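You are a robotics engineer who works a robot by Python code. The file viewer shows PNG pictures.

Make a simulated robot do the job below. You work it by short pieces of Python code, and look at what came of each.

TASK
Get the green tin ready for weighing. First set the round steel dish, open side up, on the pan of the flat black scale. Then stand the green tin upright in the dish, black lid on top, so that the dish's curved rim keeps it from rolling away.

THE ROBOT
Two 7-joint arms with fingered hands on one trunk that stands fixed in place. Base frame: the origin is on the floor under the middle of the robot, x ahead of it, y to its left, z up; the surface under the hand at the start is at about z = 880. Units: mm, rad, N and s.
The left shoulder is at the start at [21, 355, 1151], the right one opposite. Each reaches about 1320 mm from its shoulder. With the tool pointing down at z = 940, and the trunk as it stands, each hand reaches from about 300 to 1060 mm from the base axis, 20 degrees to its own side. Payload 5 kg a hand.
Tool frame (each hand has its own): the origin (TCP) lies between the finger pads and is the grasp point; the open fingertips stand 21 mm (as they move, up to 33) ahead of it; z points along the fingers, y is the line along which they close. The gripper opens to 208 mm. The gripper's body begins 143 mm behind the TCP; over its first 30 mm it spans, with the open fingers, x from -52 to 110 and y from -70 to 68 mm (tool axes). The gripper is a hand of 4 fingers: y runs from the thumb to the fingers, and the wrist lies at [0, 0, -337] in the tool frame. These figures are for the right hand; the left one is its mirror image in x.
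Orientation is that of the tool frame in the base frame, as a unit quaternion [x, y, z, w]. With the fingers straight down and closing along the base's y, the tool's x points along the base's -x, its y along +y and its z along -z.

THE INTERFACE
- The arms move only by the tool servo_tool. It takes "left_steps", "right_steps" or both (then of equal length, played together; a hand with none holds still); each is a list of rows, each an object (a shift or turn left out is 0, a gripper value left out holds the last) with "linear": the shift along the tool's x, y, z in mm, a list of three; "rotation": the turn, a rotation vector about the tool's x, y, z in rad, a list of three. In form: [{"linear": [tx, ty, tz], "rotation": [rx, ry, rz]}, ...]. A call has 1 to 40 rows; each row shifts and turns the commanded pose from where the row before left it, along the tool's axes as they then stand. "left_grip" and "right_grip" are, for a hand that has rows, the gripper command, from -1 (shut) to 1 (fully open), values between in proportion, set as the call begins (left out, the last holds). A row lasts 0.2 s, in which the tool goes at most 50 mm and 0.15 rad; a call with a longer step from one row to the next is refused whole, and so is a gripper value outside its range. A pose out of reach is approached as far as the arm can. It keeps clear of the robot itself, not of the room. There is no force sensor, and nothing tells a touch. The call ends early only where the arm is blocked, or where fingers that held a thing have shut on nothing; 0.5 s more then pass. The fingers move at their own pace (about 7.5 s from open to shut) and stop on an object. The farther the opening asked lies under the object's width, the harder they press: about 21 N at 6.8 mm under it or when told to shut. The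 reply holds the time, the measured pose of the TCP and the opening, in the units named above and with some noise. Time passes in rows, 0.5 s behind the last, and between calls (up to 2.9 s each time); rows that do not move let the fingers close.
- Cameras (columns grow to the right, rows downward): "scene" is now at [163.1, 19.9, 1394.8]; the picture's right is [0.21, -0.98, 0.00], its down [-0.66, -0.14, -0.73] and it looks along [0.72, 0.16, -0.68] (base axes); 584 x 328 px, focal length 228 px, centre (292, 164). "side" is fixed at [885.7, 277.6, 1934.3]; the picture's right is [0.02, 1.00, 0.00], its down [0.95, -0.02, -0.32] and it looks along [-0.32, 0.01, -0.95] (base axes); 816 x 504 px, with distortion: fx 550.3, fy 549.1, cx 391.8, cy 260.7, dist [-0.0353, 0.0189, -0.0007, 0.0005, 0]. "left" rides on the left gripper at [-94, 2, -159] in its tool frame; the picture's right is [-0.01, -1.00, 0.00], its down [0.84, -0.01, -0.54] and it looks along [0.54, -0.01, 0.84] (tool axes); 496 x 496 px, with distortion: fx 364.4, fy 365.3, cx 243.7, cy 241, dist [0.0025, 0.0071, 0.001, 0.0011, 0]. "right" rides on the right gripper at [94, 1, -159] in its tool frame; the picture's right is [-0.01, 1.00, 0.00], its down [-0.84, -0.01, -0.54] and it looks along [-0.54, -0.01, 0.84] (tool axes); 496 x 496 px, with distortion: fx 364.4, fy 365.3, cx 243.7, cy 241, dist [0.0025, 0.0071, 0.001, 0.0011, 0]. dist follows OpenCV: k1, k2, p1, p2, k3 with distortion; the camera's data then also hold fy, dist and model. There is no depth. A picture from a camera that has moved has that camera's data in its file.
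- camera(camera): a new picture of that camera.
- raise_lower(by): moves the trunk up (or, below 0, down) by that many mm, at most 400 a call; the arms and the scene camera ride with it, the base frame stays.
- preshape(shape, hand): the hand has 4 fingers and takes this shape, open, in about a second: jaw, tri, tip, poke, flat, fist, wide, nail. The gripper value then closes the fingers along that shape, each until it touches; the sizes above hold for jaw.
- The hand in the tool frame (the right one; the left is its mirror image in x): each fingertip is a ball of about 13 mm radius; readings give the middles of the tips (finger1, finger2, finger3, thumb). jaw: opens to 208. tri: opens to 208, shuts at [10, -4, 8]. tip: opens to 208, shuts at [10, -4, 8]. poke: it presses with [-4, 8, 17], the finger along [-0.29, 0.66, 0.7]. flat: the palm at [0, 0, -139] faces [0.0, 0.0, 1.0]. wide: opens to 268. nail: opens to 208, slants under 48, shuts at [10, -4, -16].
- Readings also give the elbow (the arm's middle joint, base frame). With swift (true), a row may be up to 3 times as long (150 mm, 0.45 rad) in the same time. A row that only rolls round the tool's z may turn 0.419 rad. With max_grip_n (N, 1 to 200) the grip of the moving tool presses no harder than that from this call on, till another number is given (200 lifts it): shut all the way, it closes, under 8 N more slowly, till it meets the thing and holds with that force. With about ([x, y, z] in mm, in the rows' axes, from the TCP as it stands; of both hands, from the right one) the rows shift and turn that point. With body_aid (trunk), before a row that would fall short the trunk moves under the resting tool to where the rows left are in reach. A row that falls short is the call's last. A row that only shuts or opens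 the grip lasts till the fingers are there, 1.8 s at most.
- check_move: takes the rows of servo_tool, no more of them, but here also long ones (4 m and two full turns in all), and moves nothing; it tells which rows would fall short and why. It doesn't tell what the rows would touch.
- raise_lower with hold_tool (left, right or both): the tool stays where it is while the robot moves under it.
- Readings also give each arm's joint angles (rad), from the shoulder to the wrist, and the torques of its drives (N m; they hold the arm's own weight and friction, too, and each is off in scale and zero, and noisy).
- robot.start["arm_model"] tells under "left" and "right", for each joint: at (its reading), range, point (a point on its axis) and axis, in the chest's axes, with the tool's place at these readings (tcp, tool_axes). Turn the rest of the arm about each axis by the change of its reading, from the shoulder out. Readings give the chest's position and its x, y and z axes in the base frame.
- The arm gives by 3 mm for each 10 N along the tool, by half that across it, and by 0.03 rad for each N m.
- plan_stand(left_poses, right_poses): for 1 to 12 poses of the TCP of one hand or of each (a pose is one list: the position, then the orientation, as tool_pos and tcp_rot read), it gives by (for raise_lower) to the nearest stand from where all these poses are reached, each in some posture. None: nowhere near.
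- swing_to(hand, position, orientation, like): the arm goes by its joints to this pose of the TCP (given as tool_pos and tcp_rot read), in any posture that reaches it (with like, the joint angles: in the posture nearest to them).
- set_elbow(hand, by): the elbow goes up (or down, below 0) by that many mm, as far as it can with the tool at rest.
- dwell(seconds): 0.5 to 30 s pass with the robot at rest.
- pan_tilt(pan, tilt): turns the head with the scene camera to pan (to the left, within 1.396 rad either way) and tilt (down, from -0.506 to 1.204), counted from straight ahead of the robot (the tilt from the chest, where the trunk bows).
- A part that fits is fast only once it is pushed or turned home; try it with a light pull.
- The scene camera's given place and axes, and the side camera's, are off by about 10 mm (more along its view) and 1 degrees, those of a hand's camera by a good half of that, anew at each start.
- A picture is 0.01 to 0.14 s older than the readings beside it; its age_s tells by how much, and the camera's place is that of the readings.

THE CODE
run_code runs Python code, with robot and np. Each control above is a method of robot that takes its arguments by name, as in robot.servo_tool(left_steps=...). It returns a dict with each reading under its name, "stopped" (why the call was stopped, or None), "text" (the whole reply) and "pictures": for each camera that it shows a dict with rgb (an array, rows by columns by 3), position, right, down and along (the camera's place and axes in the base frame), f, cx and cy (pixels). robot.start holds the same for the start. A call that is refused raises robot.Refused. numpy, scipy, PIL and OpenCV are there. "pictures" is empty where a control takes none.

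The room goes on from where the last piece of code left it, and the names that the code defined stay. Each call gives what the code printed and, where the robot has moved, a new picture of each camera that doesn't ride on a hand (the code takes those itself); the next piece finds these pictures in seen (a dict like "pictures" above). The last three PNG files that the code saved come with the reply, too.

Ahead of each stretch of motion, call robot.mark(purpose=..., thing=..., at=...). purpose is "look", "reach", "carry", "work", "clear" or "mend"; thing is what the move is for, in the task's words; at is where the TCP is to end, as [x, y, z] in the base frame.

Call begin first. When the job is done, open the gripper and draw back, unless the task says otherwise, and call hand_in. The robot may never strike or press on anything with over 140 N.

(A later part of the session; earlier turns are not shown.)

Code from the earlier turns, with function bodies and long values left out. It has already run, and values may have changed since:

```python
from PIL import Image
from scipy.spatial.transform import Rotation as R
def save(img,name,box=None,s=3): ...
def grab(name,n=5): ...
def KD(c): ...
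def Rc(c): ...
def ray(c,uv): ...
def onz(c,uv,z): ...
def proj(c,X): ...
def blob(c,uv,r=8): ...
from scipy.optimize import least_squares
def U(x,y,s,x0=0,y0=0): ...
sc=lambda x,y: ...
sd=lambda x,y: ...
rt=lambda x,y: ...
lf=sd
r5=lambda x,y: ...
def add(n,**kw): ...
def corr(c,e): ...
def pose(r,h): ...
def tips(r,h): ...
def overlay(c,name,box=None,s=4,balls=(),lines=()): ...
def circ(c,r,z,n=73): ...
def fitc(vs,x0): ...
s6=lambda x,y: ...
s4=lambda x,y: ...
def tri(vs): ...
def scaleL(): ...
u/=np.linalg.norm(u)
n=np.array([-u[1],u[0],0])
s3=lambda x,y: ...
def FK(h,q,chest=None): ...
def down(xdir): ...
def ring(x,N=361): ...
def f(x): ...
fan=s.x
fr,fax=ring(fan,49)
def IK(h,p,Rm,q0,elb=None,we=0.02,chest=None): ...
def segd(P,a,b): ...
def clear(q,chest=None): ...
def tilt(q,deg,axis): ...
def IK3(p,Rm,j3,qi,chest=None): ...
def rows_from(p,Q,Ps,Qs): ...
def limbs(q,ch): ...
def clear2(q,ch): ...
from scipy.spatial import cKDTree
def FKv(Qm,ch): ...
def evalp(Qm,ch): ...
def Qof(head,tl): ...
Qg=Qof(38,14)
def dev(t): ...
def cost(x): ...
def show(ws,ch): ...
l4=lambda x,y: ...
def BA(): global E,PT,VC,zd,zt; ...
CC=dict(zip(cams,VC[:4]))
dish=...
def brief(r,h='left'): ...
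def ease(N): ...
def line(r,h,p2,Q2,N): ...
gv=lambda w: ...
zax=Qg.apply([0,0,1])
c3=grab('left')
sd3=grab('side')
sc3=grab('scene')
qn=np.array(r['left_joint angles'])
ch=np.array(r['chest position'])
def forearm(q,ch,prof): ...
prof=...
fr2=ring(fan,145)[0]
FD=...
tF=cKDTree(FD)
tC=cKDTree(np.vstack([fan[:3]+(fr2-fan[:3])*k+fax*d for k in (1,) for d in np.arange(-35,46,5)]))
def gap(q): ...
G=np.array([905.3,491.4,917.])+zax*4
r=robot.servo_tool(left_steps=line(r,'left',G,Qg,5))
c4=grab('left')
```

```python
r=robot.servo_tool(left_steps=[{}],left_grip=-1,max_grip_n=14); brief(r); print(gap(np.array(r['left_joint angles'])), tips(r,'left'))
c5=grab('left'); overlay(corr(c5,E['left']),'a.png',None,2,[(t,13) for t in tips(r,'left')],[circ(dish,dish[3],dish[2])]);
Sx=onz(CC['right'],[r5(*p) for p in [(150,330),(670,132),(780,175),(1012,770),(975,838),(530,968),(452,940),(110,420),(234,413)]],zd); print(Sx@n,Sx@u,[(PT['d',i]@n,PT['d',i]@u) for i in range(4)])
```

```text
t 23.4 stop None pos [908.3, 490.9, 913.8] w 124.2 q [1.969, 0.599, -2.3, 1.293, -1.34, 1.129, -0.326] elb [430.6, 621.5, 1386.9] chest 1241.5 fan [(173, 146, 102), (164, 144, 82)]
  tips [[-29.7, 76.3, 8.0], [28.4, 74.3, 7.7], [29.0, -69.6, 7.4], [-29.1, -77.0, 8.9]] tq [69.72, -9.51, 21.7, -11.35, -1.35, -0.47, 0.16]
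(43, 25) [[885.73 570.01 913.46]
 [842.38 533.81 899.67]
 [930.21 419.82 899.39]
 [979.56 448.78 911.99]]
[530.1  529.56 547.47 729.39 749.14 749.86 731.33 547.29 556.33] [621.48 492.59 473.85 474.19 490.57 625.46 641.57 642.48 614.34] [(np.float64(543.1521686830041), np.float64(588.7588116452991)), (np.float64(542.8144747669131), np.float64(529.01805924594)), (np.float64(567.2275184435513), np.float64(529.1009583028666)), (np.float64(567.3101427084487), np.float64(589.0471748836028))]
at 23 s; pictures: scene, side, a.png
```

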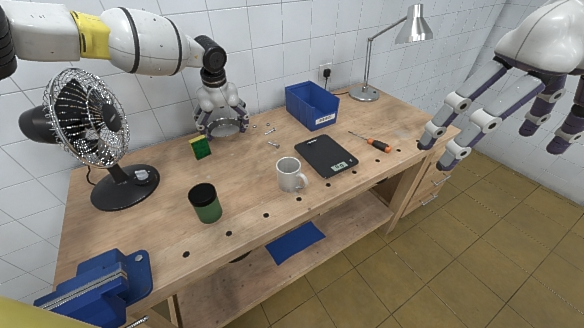

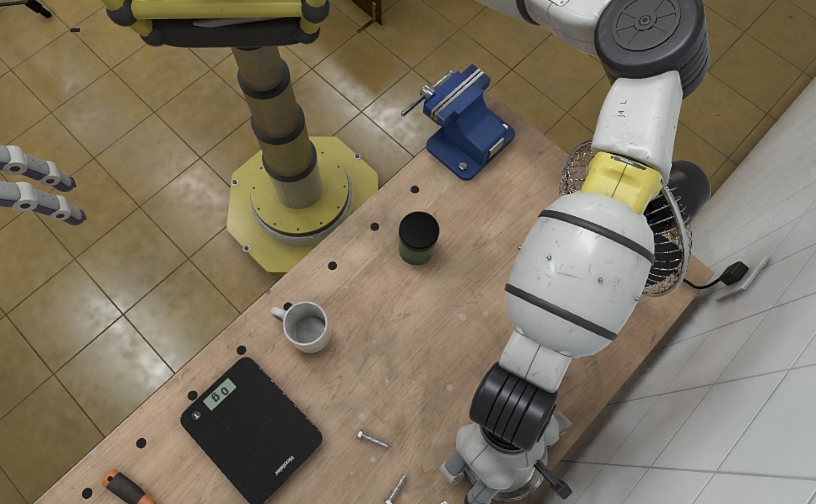

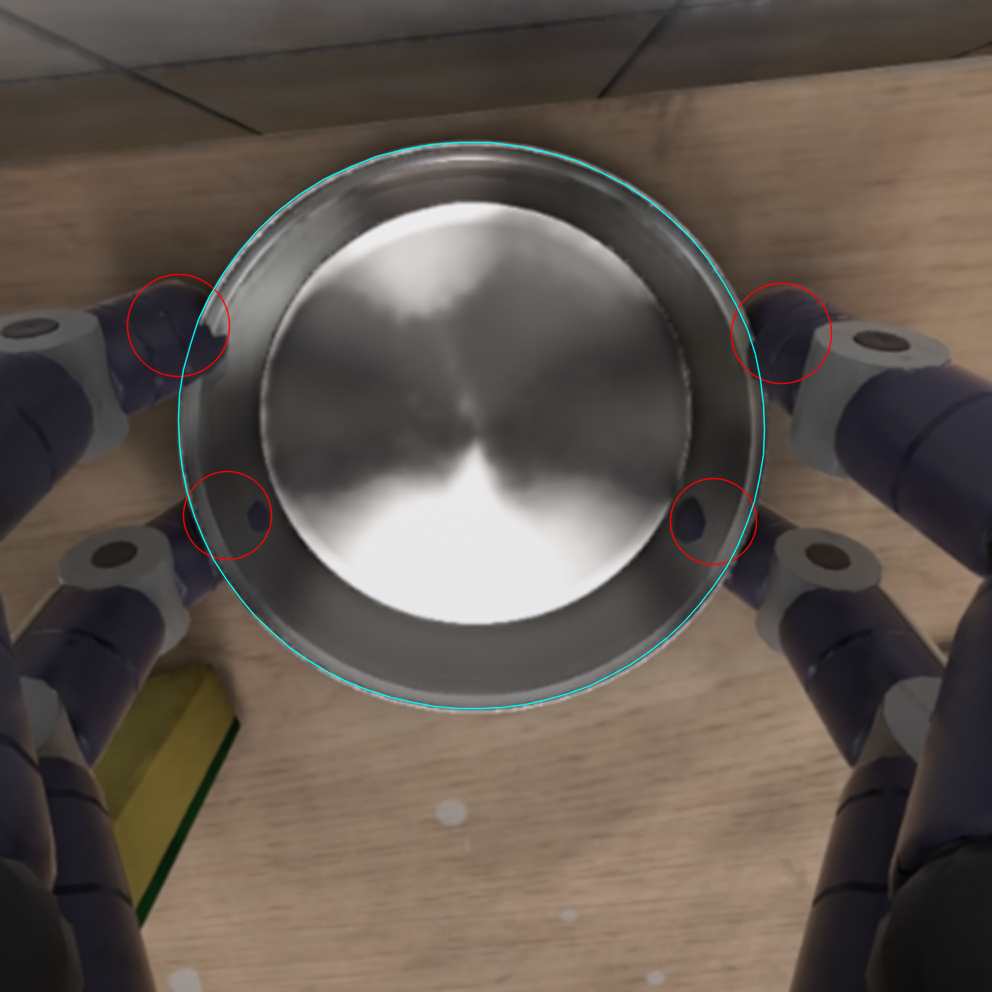

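```python
pg,Qgr=pose(r,'left'); dish_t=Qgr.inv().apply(np.array([905.4,491.2,zt])-pg); up_t=Qgr.inv().apply([0,0,1])
pan=n*661+u*558; pan[2]=zd
Qp=R.from_rotvec([0,0,np.radians(-12)])*Qgr; Pp=pan-Qp.apply(dish_t); print(pan,Pp)
def bez(cp,ts):
    from math import comb
    cp=np.array(cp,float);k=len(cp)-1; return sum(comb(k,i)*np.outer(ts**i*(1-ts)**(k-i),cp[i]) for i in range(k+1))
def curve(cp,N):
    d=bez(cp,np.linspace(0,1,400)); s=np.r_[0,np.cumsum(np.linalg.norm(np.diff(d,axis=0),axis=1))]
    return np.c_[tuple(np.interp(ease(N)*s[-1],s,d[:,i]) for i in range(3))]
N=26
Ps=curve([pg,pg+[0,0,60],pg+[-5,-5,110],[860,300,1000],Pp+[0,0,70],Pp+[0,0,22]],N)
fr_=np.clip((pg[1]-Ps[:,1])/(pg[1]-Pp[1]),0,1); Qs=[R.from_rotvec([0,0,np.radians(-12)*t])*Qgr for t in fr_]
q=np.array(r['left_joint angles']); gs=[]
for i,(p,Q) in enumerate(zip(Ps,Qs)):
    q,_=IK3(p,Q.as_matrix(),min(-2.3+.025*(i+1),-1.7),q,ch); gs.append(gap(q)[0])
print(gs, Ps[:8].round())
rows=rows_from(pg,Qgr,Ps,Qs); ck=robot.check_move(left_steps=rows)['text']; print(ck)
if min(gs)>25 and 'every row' in ck:
    robot.mark(purpose='carry',thing='round steel dish',at=Pp.round().tolist())
    r=robot.servo_tool(left_steps=rows); brief(r)
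    c6=grab('left'); p,Q=pose(r,'left')
    rim_t=Qgr.inv().apply(circ(dish,dish[3],dish[2])-pg)
    overlay(corr(c6,E['left']),'a.png',None,2,[],[p+Q.apply(rim_t),np.array([n*a+u*b+[0,0,zd] for a,b in [(530,474),(749.5,474),(749.5,642),(530,642),(530,474)]])]);
```

```text
[863.17  56.74 896.86] [865.95  55.84 931.57]
[40, 38, 39, 43, 48, 54, 60, 66, 73, 77, 82, 85, 85, 88, 94, 101, 110, 121, 131, 142, 152, 161, 167, 170, 171, 171] [[908. 491. 916.]
 [908. 491. 922.]
 [908. 490. 932.]
 [907. 488. 945.]
 [906. 482. 960.]
 [903. 468. 974.]
 [899. 450. 984.]
 [895. 428. 991.]]
every row is in reach
left fingertips at the last pose, as now bent (base frame): [[857.0, 138.0, 953.0], [808.0, 112.0, 939.0], [871.0, -18.0, 939.0], [925.0, 1.0, 952.0]]
t 29.0 stop None pos [863.4, 56.2, 951.9] w 64.2 q [1.897, 0.119, -2.037, 1.239, -1.36, 1.274, -0.07] elb [505.4, 381.3, 1391.0] chest 1241.4 fan [(247, 266, 264), (223, 240, 238)]
  tips [[-28.9, 39.3, 5.2], [28.7, 31.9, 4.7], [29.7, -39.0, 6.2], [-30.1, -42.0, 5.8]] tq [72.34, 3.8, 22.78, -11.03, -1.75, 0.02, 0.21]
at 29 s; pictures: scene, side, a.png
```

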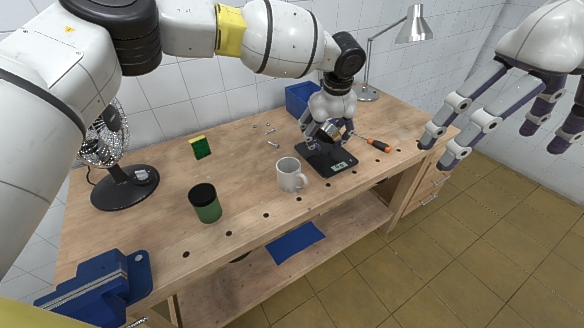

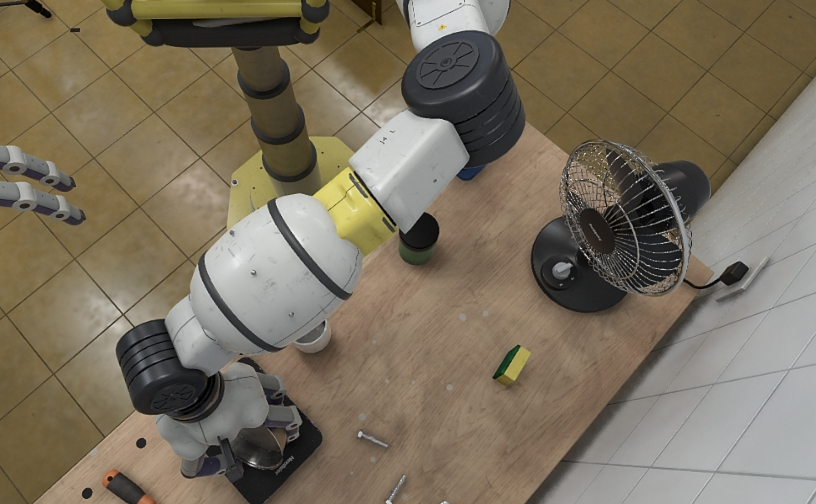

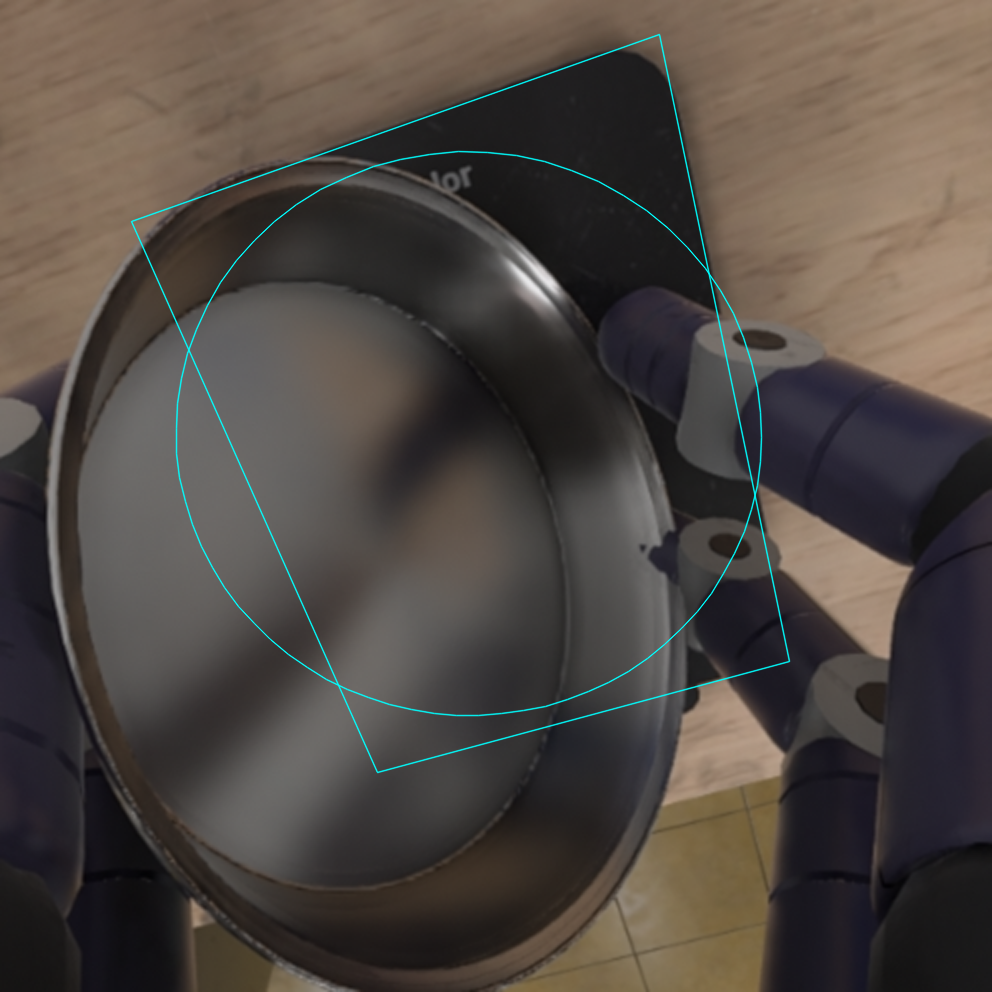

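```python
c7=grab('left'); sc7=grab('scene'); sd7=grab('side'); rg7=grab('right')
print(robot.camera(camera='left').keys(), c7['position'],c6['position'])
Image.fromarray(np.hstack([overlay(c7,None,None,2),overlay(rg7,None,None,2)])).save('a.png')
save(sc7['rgb'],'b.png',(270,80,390,190),9)
save(sd7['rgb'],'c.png',(150,340,340,504),6)
```

```text
dict_keys(['stopped', 'text', 'taken', 'pictures']) [ 911.7   81.1 1129.8] [ 911.7   81.1 1129.8]
at 29 s; pictures: a.png, b.png, c.png
```

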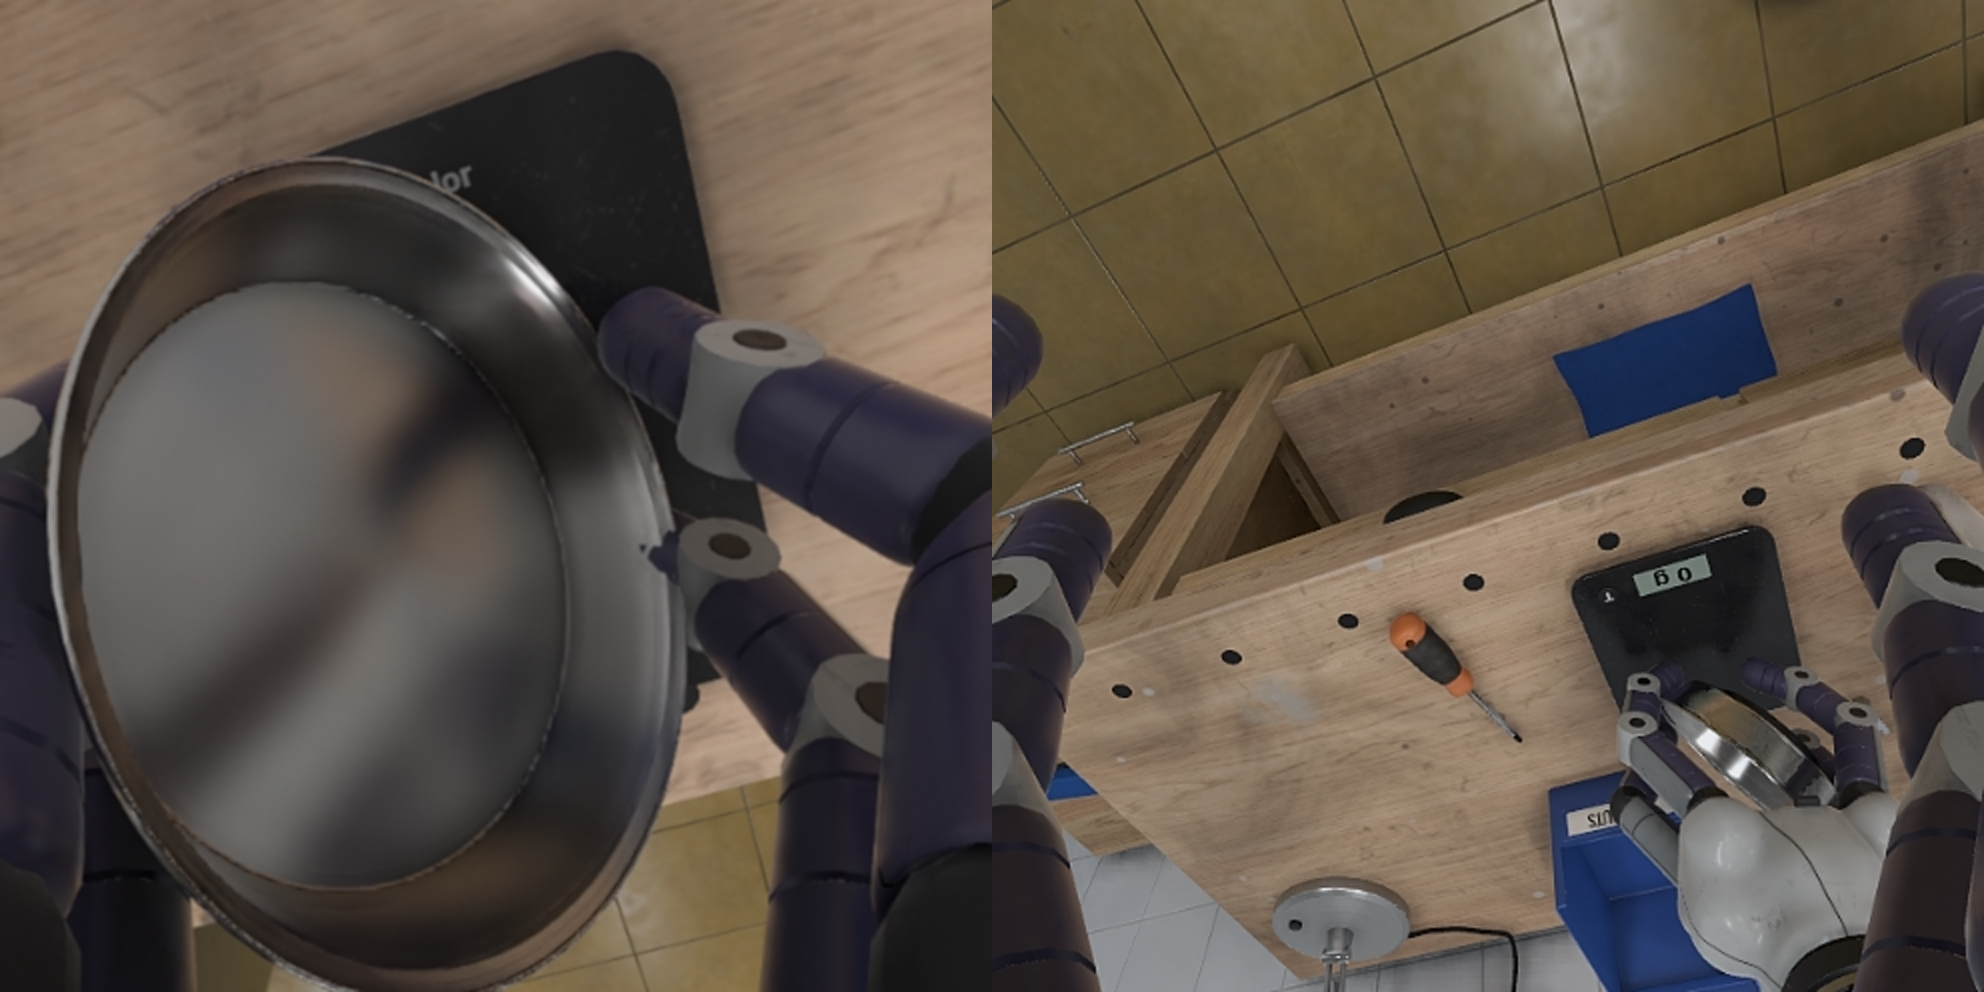

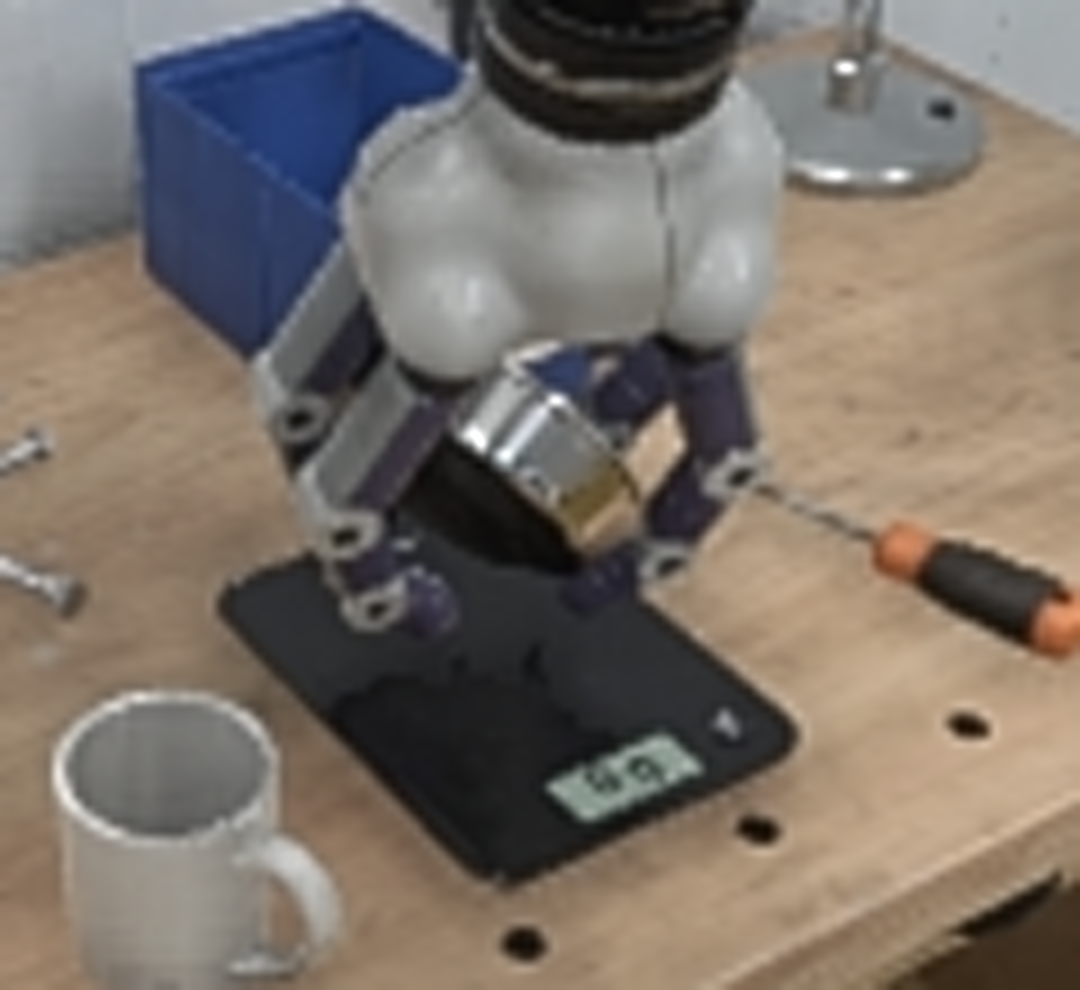

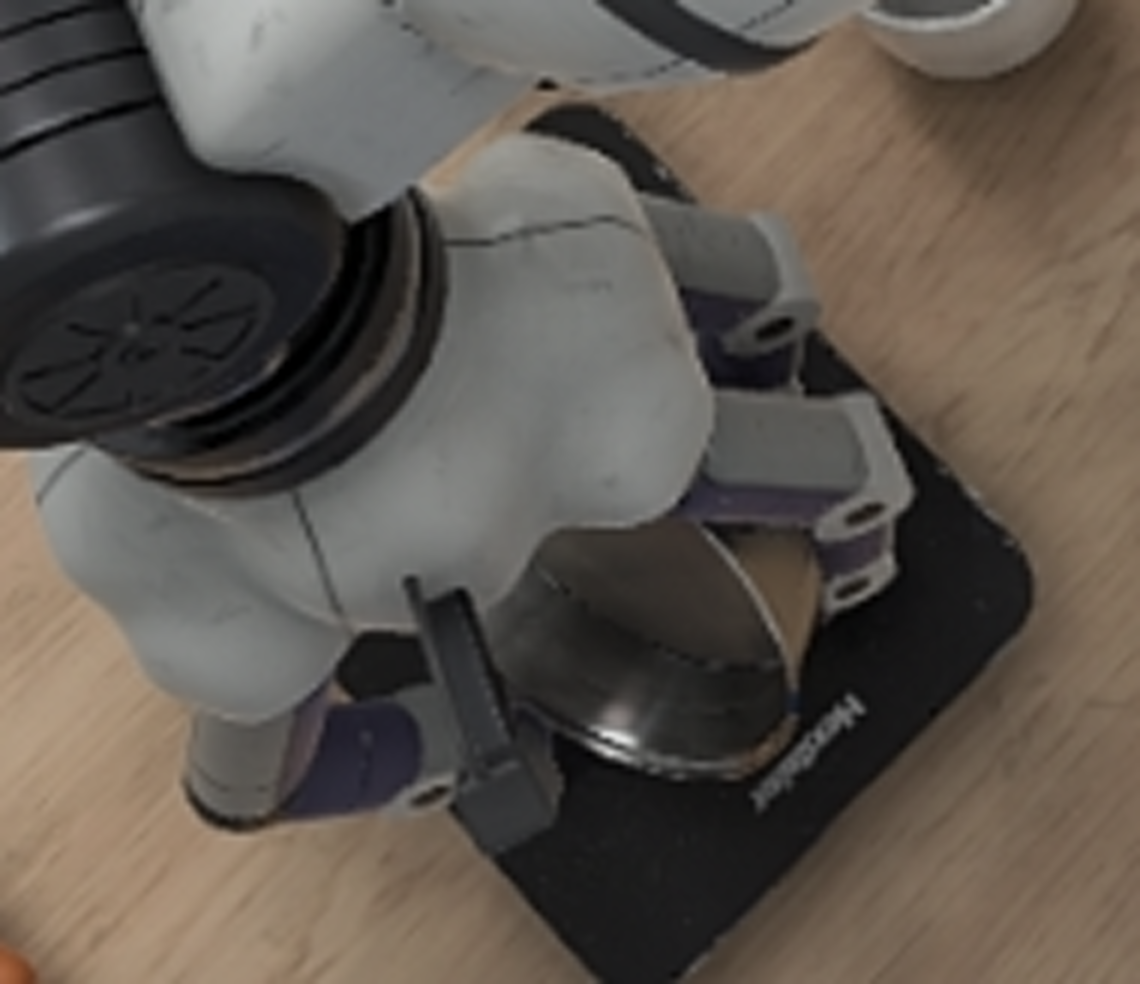

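```python
cL=corr(c7,E['left']); cS=corr(sd7,E['side']); cN=corr(sc7,E['scene']); cR=corr(rg7,E['right'])
pH,QH=pose(r,'left')
def c3d(c,ax,rad,N=361):
    ax=ax/np.linalg.norm(ax); e1=np.cross(ax,[1,0,0]);e1/=np.linalg.norm(e1);e2=np.cross(ax,e1);a=np.linspace(0,2*np.pi,N)
    return c+rad*(np.outer(np.cos(a),e1)+np.outer(np.sin(a),e2))
def resid(c,X,uv):
    p=proj(c,X); out=[]
    for w in uv:
        i=np.argmin(np.linalg.norm(p[:-1]-w,axis=1)); t=p[i+1]-p[i]; t/=np.linalg.norm(t); d=w-p[i]; out.append(t[0]*d[1]-t[1]*d[0])
    return out
cG=corr(c5,E['left'])
fl=fitc([(cG,[lf(*p) for p in [(261,415),(692,415),(475,202),(475,624)]]),(VC[-1],[lf(*p) for p in [(335,305),(635,305),(485,150),(485,459)]])],[905,491,882,64])
def fitdish(rim,floor,x0):
    def f(x):
        ax=np.array([x[3],x[4],1.]);ax/=np.linalg.norm(ax); o=[]
        for c,uv in rim: o+=resid(c,c3d(x[:3],ax,75.2),uv)
        for c,uv in floor: o+=resid(c,c3d(x[:3]-ax*(dish[2]-fl[2]),ax,fl[3]),uv)
        return np.array(o)
    s=least_squares(f,x0,x_scale=[1,1,1,.01,.01]); ax=np.r_[s.x[3:],1];ax/=np.linalg.norm(ax); print('rim',s.x[:3],'axis',ax,'tilt',np.degrees(np.arccos(ax[2])),'rms',np.sqrt(np.mean(s.fun**2))); return s.x[:3],ax
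rc,rax=fitdish([(cL,[lf(*p) for p in [(320,156),(47,510),(688,640),(560,282),(135,255),(130,830),(600,890)]]),(cS,[U(*p,6,150,340) for p in [(700,780),(797,705),(740,565),(590,750)]])],
 [(cL,[lf(*p) for p in [(300,281),(568,620),(350,889),(78,520),(470,365),(510,805),(170,810)]])],[860,50,1020,.4,-.8])
print('tool: rim',QH.inv().apply(rc-pH),'axis',QH.inv().apply(rax))
rimc=c3d(rc,rax,75.2); botc=c3d(rc-rax*41,rax,65)
for nm,X in [('rim',rimc),('bot',botc)]:
    i=X[:,2].argmin(); j=X[:,2].argmax(); print(nm,'low',X[i],QH.inv().apply(X[i]-pH),'high',X[j],QH.inv().apply(X[j]-pH))
s9=lambda x,y:U(x,y,9,270,80)
for nm,v in {'f3 dip':[(cL,lf(730,545)),(cR,rt(1645,681)),(cN,s9(665,565))],'f3 pip':[(cR,rt(1637,723)),(cN,s9(740,478))],'f2 dip':[(cR,rt(1800,675)),(cN,s9(375,608))],'f2 pip':[(cR,rt(1858,712)),(cN,s9(347,537))],'f1 pip':[(cN,s9(298,420)),(cS,U(865,514,6,150,340))]}.items():
    X,e=tri(v); print(nm,QH.inv().apply(X-pH),e)
Bt=[(t,13) for t in tips(r,'left')]
overlay(cN,'a.png',(270,80,390,190),9,Bt,[rimc,botc]); overlay(cR,'b.png',(280,250,470,430),6,Bt,[rimc,botc]);
```

```text
[906.64 491.   895.39  62.42] rms 0.5904093004826506
rim [ 863.93   55.44 1008.59] axis [ 0.7  -0.47  0.54] tilt 57.037835095686816 rms 2.259023158957485
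tool: rim [-13.76  -0.92 -54.99] axis [-0.54 -0.73 -0.43]
rim low [897.93  32.67 945.49] [-18.67 -36.22  11.22] high [ 829.93   78.21 1071.68] [  -8.84   34.38 -121.21]
bot low [864.79  54.99 931.75] [ 4.14 -1.69 19.74] high [ 806.02   94.35 1040.82] [ 12.64  59.33 -94.73]
f3 dip [ 31.22 -67.91  -3.1 ] [np.float64(10.0), np.float64(4.4), np.float64(0.7)]
f3 pip [ 43.37 -80.82 -69.1 ] [np.float64(0.3), np.float64(0.1)]
f2 dip [ 40.14  58.89 -14.32] [np.float64(0.2), np.float64(0.1)]
f2 pip [ 44.3   77.65 -68.34] [np.float64(0.0), np.float64(0.0)]
f1 pip [-35.35  76.42 -46.71] [np.float64(0.4), np.float64(1.0)]
at 29 s; pictures: a.png, b.png
```

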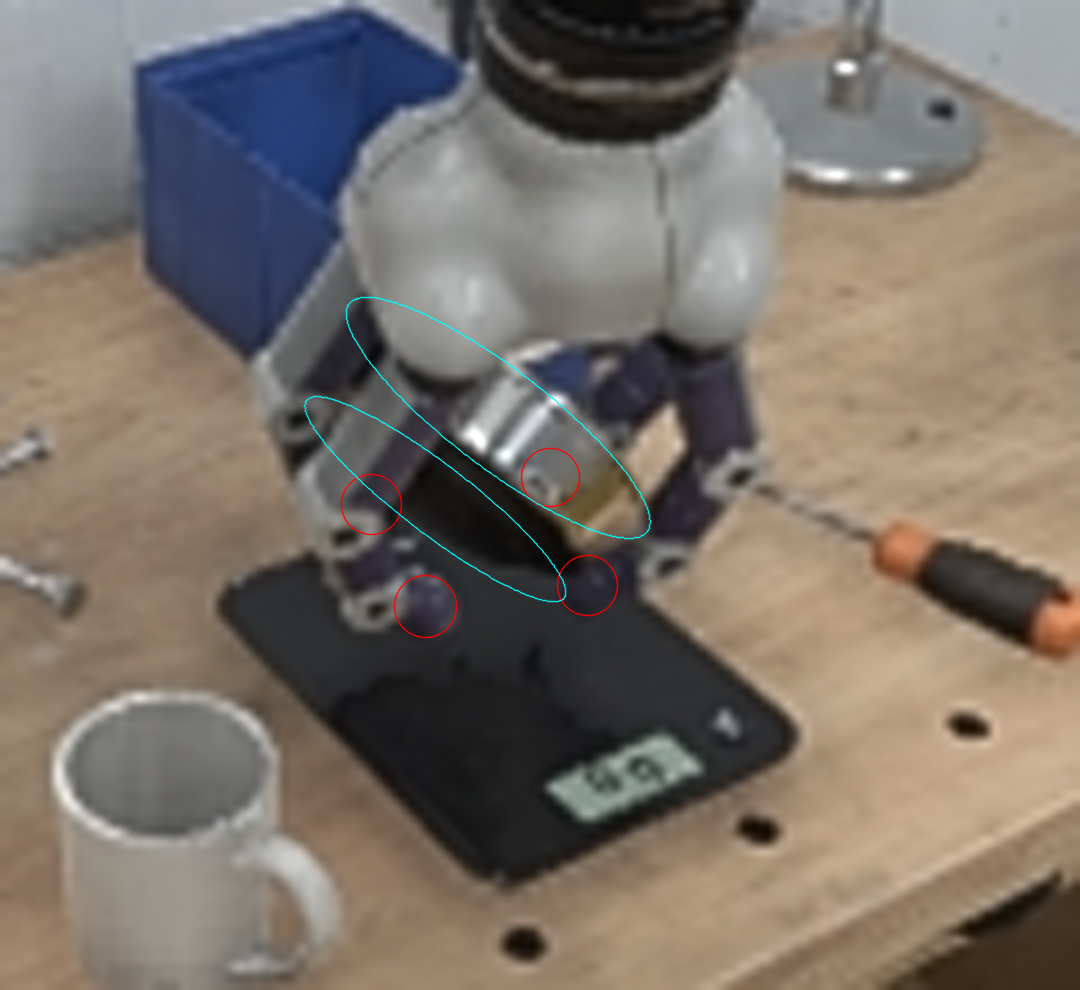

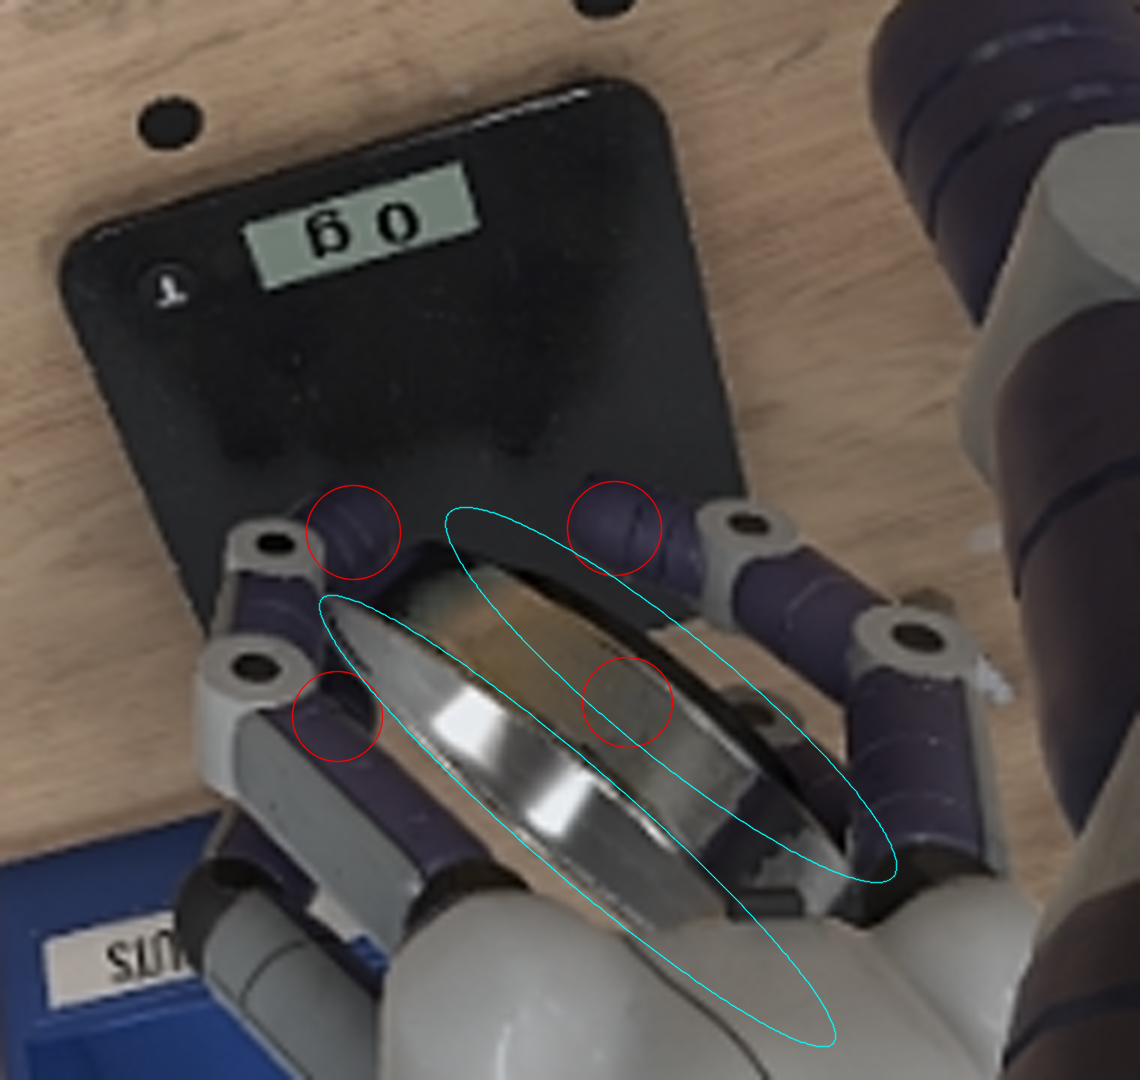

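```python
P1=pan+u*24+n*4; P1[2]=929.5
robot.mark(purpose='mend',thing='round steel dish',at=P1.round().tolist())
cmdP,cmdQ=Ps[-1],Qs[-1]
r=robot.servo_tool(left_steps=line(r,'left',P1,QH,6)); brief(r); print(tips(r,'left'))
r=robot.servo_tool(left_steps=[{}],left_grip=gv(84)); brief(r)
def look():
    global cL,cS,cN,cR
    cL=corr(grab('left',3),E['left']); cS=corr(grab('side',3),E['side']); cN=corr(grab('scene',3),E['scene']); cR=corr(grab('right',3),E['right'])
    overlay(cL,'a.png',None,2); overlay(cR,'b.png',(270,240,470,430),5); overlay(cN,'c.png',(270,90,390,200),8)
look()
```

```text
t 30.4 stop None pos [883.2, 43.2, 930.3] w 64.2 q [1.85, 0.066, -2.04, 1.138, -1.363, 1.276, -0.108] elb [515.0, 352.8, 1367.4] chest 1241.4 fan [(255, 278, 274), (230, 251, 247)]
  tips [[-28.9, 39.3, 5.2], [28.7, 31.9, 4.7], [29.7, -39.0, 6.2], [-30.1, -42.0, 5.8]] tq [74.59, 3.87, 21.6, -10.35, -1.62, -0.01, 0.34]
[[892.61  91.3  932.4 ]
 [845.23  60.44 919.13]
 [875.37  -3.72 916.94]
 [928.99  18.59 931.53]]
t 31.7 stop None pos [882.6, 40.1, 931.6] w 84.2 q [1.852, 0.068, -2.04, 1.145, -1.367, 1.269, -0.105] elb [514.2, 357.5, 1367.8] chest 1241.4 fan [(255, 277, 273), (230, 251, 247)]
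  tips [[-29.0, 58.8, 8.2], [29.4, 48.6, 8.0], [28.3, -57.3, 7.7], [-30.2, -53.5, 7.8]] tq [71.44, 4.06, 19.97, -10.9, -1.64, 0.36, 0.14]
at 32 s; pictures: scene, side, a.png, b.png, c.png
```

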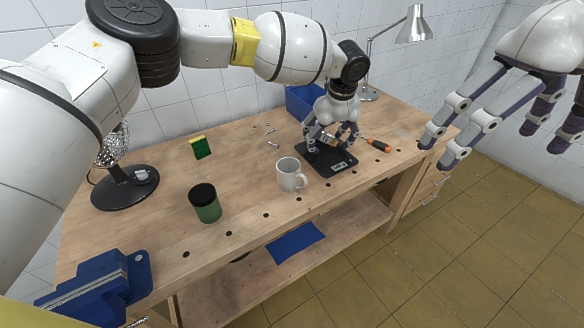

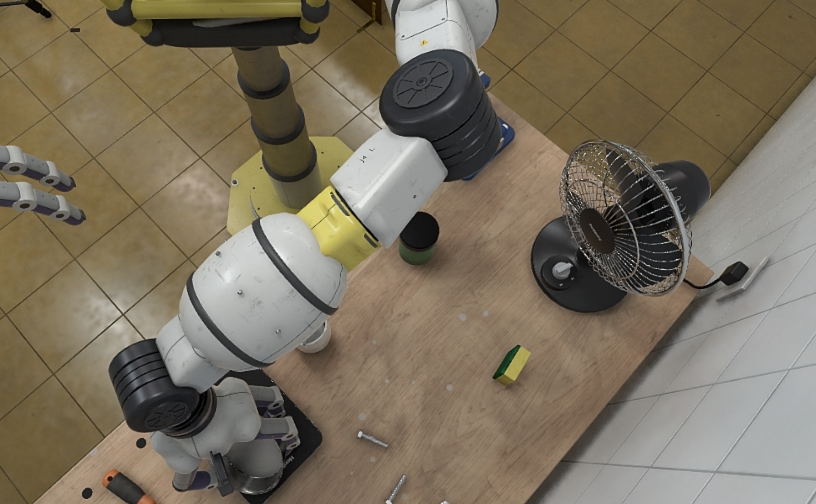

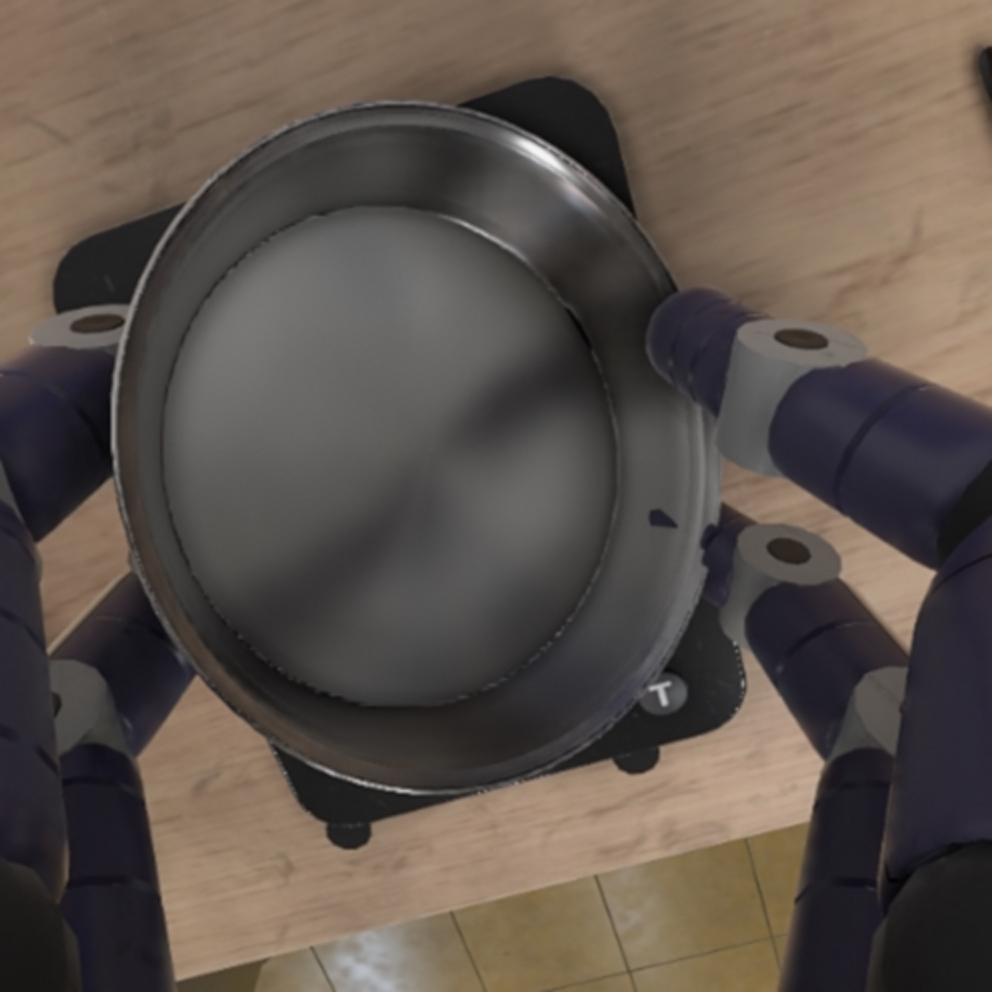

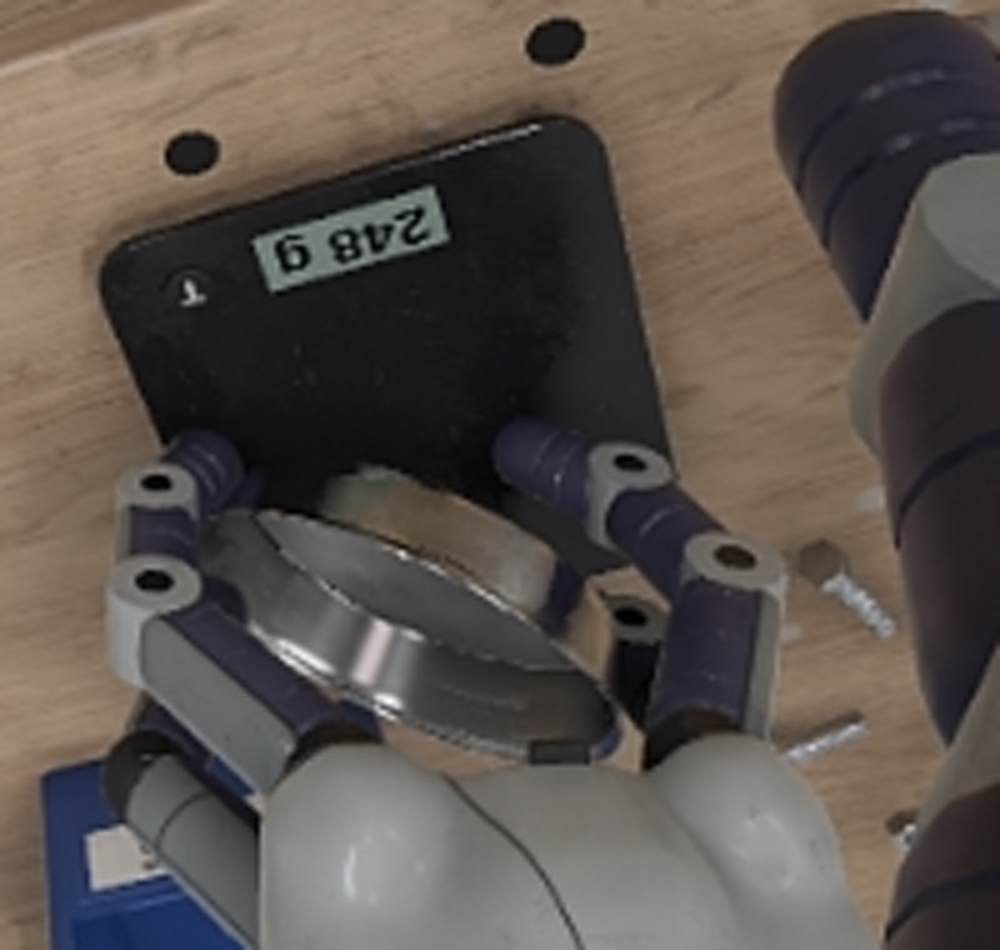

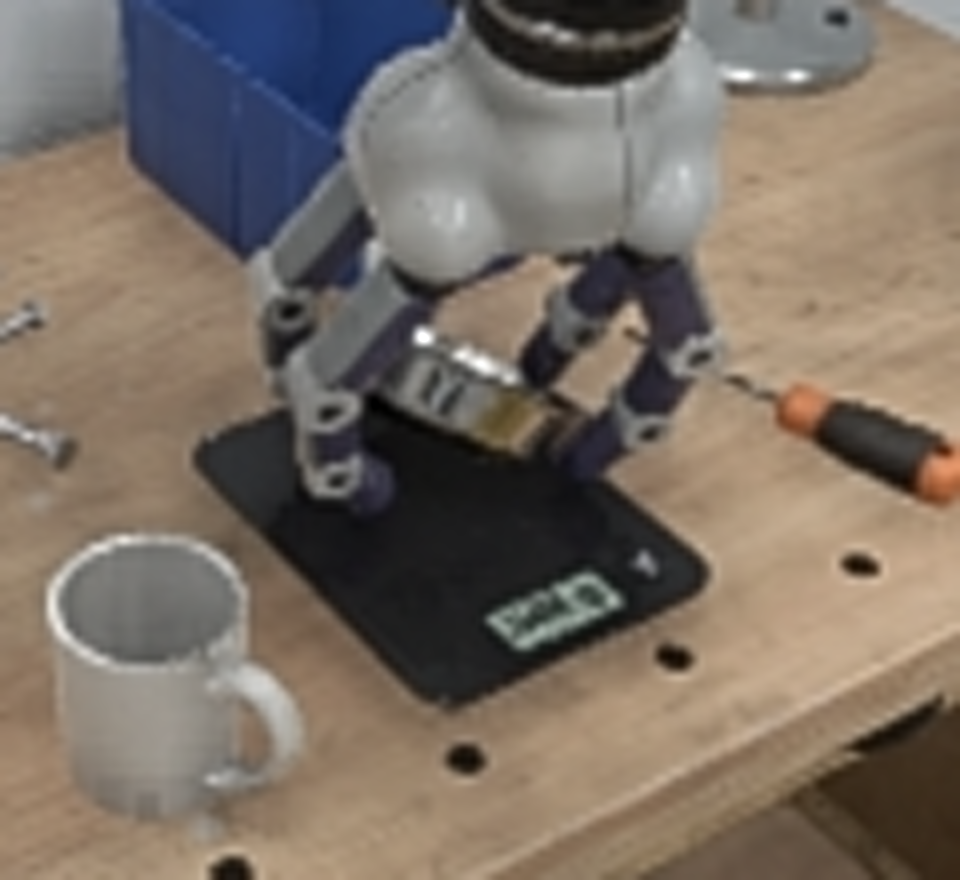

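```python
cA=corr(c7,E['left'])
VW=[(VC[-1],[l4(577,130),l4(1362,130),l4(970,538),l4(1200,467),l4(740,460),lf(485,105)],[lf(*p) for p in [(335,305),(635,305),(485,150),(485,459)]]),
(cG,[lf(*p) for p in [(178,425),(768,425),(472,140),(472,713)]],[lf(*p) for p in [(261,415),(692,415),(475,202),(475,624)]]),
(cA,[lf(*p) for p in [(320,156),(47,510),(688,640),(560,282),(135,255),(130,830),(600,890)]],[lf(*p) for p in [(300,281),(568,620),(350,889),(78,520),(470,365),(510,805),(170,810)]]),
(cL,[lf(*p) for p in [(400,100),(111,420),(440,793),(720,470),(600,185),(190,200),(200,680),(620,715)]],[lf(*p) for p in [(375,206),(163,440),(618,465),(395,707),(550,280),(240,635),(545,650),(230,265)]])]
def f(x):
    o=[]
    ps=[(x[0:3],np.array([0,0,1.]))]*2+[(x[3:6],np.r_[x[6:8],1]),(x[8:11],np.r_[x[11:13],1])]
    for (c,ur,uf),(p,a) in zip(VW,ps):
        a=a/np.linalg.norm(a); o+=resid(c,c3d(p,a,x[13]),ur)+resid(c,c3d(p-a*x[15],a,x[14]),uf)
    o+=resid(CC['side'],c3d(x[:3],np.array([0,0,1.]),x[13]),[s6(*p) for p in [(440,485),(195,740),(706,780),(460,1030)]])
    o+=resid(CC['scene'],c3d(x[:3],np.array([0,0,1.]),x[13]),[sc(*p) for p in [(249,222),(508,188),(380,138),(360,268)]])
    return np.array(o)
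s=least_squares(f,np.r_[dish[:3],rc,rax[:2]/rax[2],890,55,965,.5,-.4,75,63,32],x_scale=[1]*6+[.01]*2+[1]*3+[.01]*2+[1]*3); x=s.x; print(x,np.sqrt(np.mean(s.fun**2)))
a=np.r_[x[11:13],1];a/=np.linalg.norm(a); print('axis',a,np.degrees(np.arccos(a[2])))
for hh in [36,40]:
    b=c3d(x[8:11]-a*hh,a,64); lowp=b[b[:,2].argmin()]; d=-a*[1,1,0]/np.linalg.norm(a[:2]); fin=lowp+d*64
    print('low',lowp,lowp@n,lowp@u,'final',fin@n,fin@u)
print(tips(r,'left'), tips(r,'left')@n, tips(r,'left')@u)
overlay(cR,'b.png',(270,240,470,430),5,[(t,13) for t in tips(r,'left')],[c3d(x[8:11],a,x[13]),b]);
```

```text
[ 905.98  490.86  922.16  864.43   55.34 1008.46    1.25   -0.81  894.55   44.47  960.27    0.65   -0.4    74.85   63.03   27.91] 1.0902126455281003
axis [ 0.52 -0.32  0.79] 37.52394289662649
low [919.04  29.25 892.74] 682.1657397877937 616.5530497124623 final 666.3205139765394 554.5455596891566
low [916.97  30.53 889.57] 681.5625388748242 614.1925295760786 final 665.7173130635697 552.185039552773
[[884.21 106.15 930.77]
 [837.54  72.36 916.79]
 [884.42 -22.61 917.17]
 [933.92   5.45 931.27]] [710.43 653.38 621.25 676.37] [537.01 528.97 629.88 644.02]
at 32 s; pictures: b.png
```

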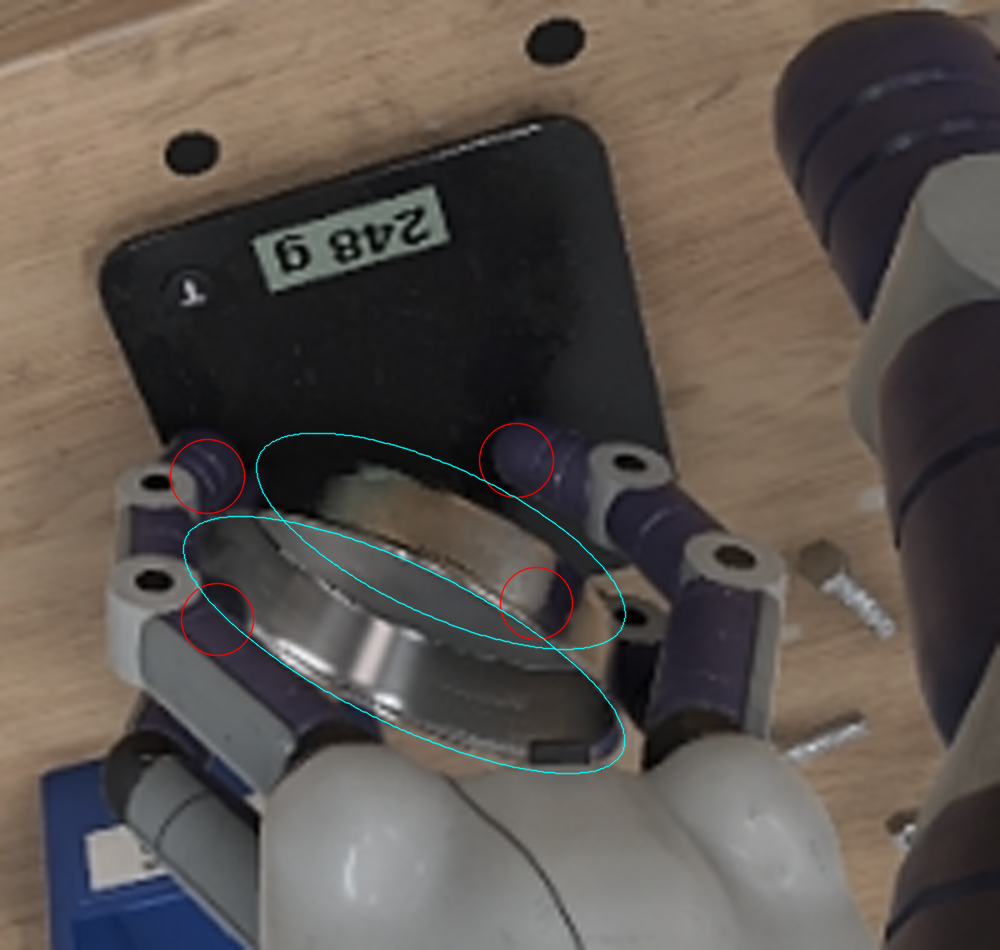

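```python
p,Q=pose(r,'left')
r=robot.servo_tool(left_steps=line(r,'left',p+[0,0,4],Q,2)+[{}]*3,left_grip=gv(120)); brief(r); print(tips(r,'left'))
look()
```

```text
t 33.2 stop None pos [883.9, 41.6, 934.4] w 124.4 q [1.854, 0.068, -2.039, 1.14, -1.363, 1.278, -0.108] elb [515.6, 355.2, 1367.0] chest 1241.4 fan [(255, 278, 274), (230, 252, 247)]
  tips [[-29.3, 76.9, 7.2], [28.6, 72.9, 8.8], [28.6, -73.6, 7.9], [-29.2, -74.9, 8.1]] tq [70.92, 2.31, 21.39, -10.62, -1.48, -0.2, -0.08]
[[877.65 123.97 934.95]
 [829.1   96.2  919.38]
 [892.58 -35.84 919.39]
 [943.73 -12.68 933.15]]
at 33 s; pictures: scene, side, a.png, b.png, c.png
```

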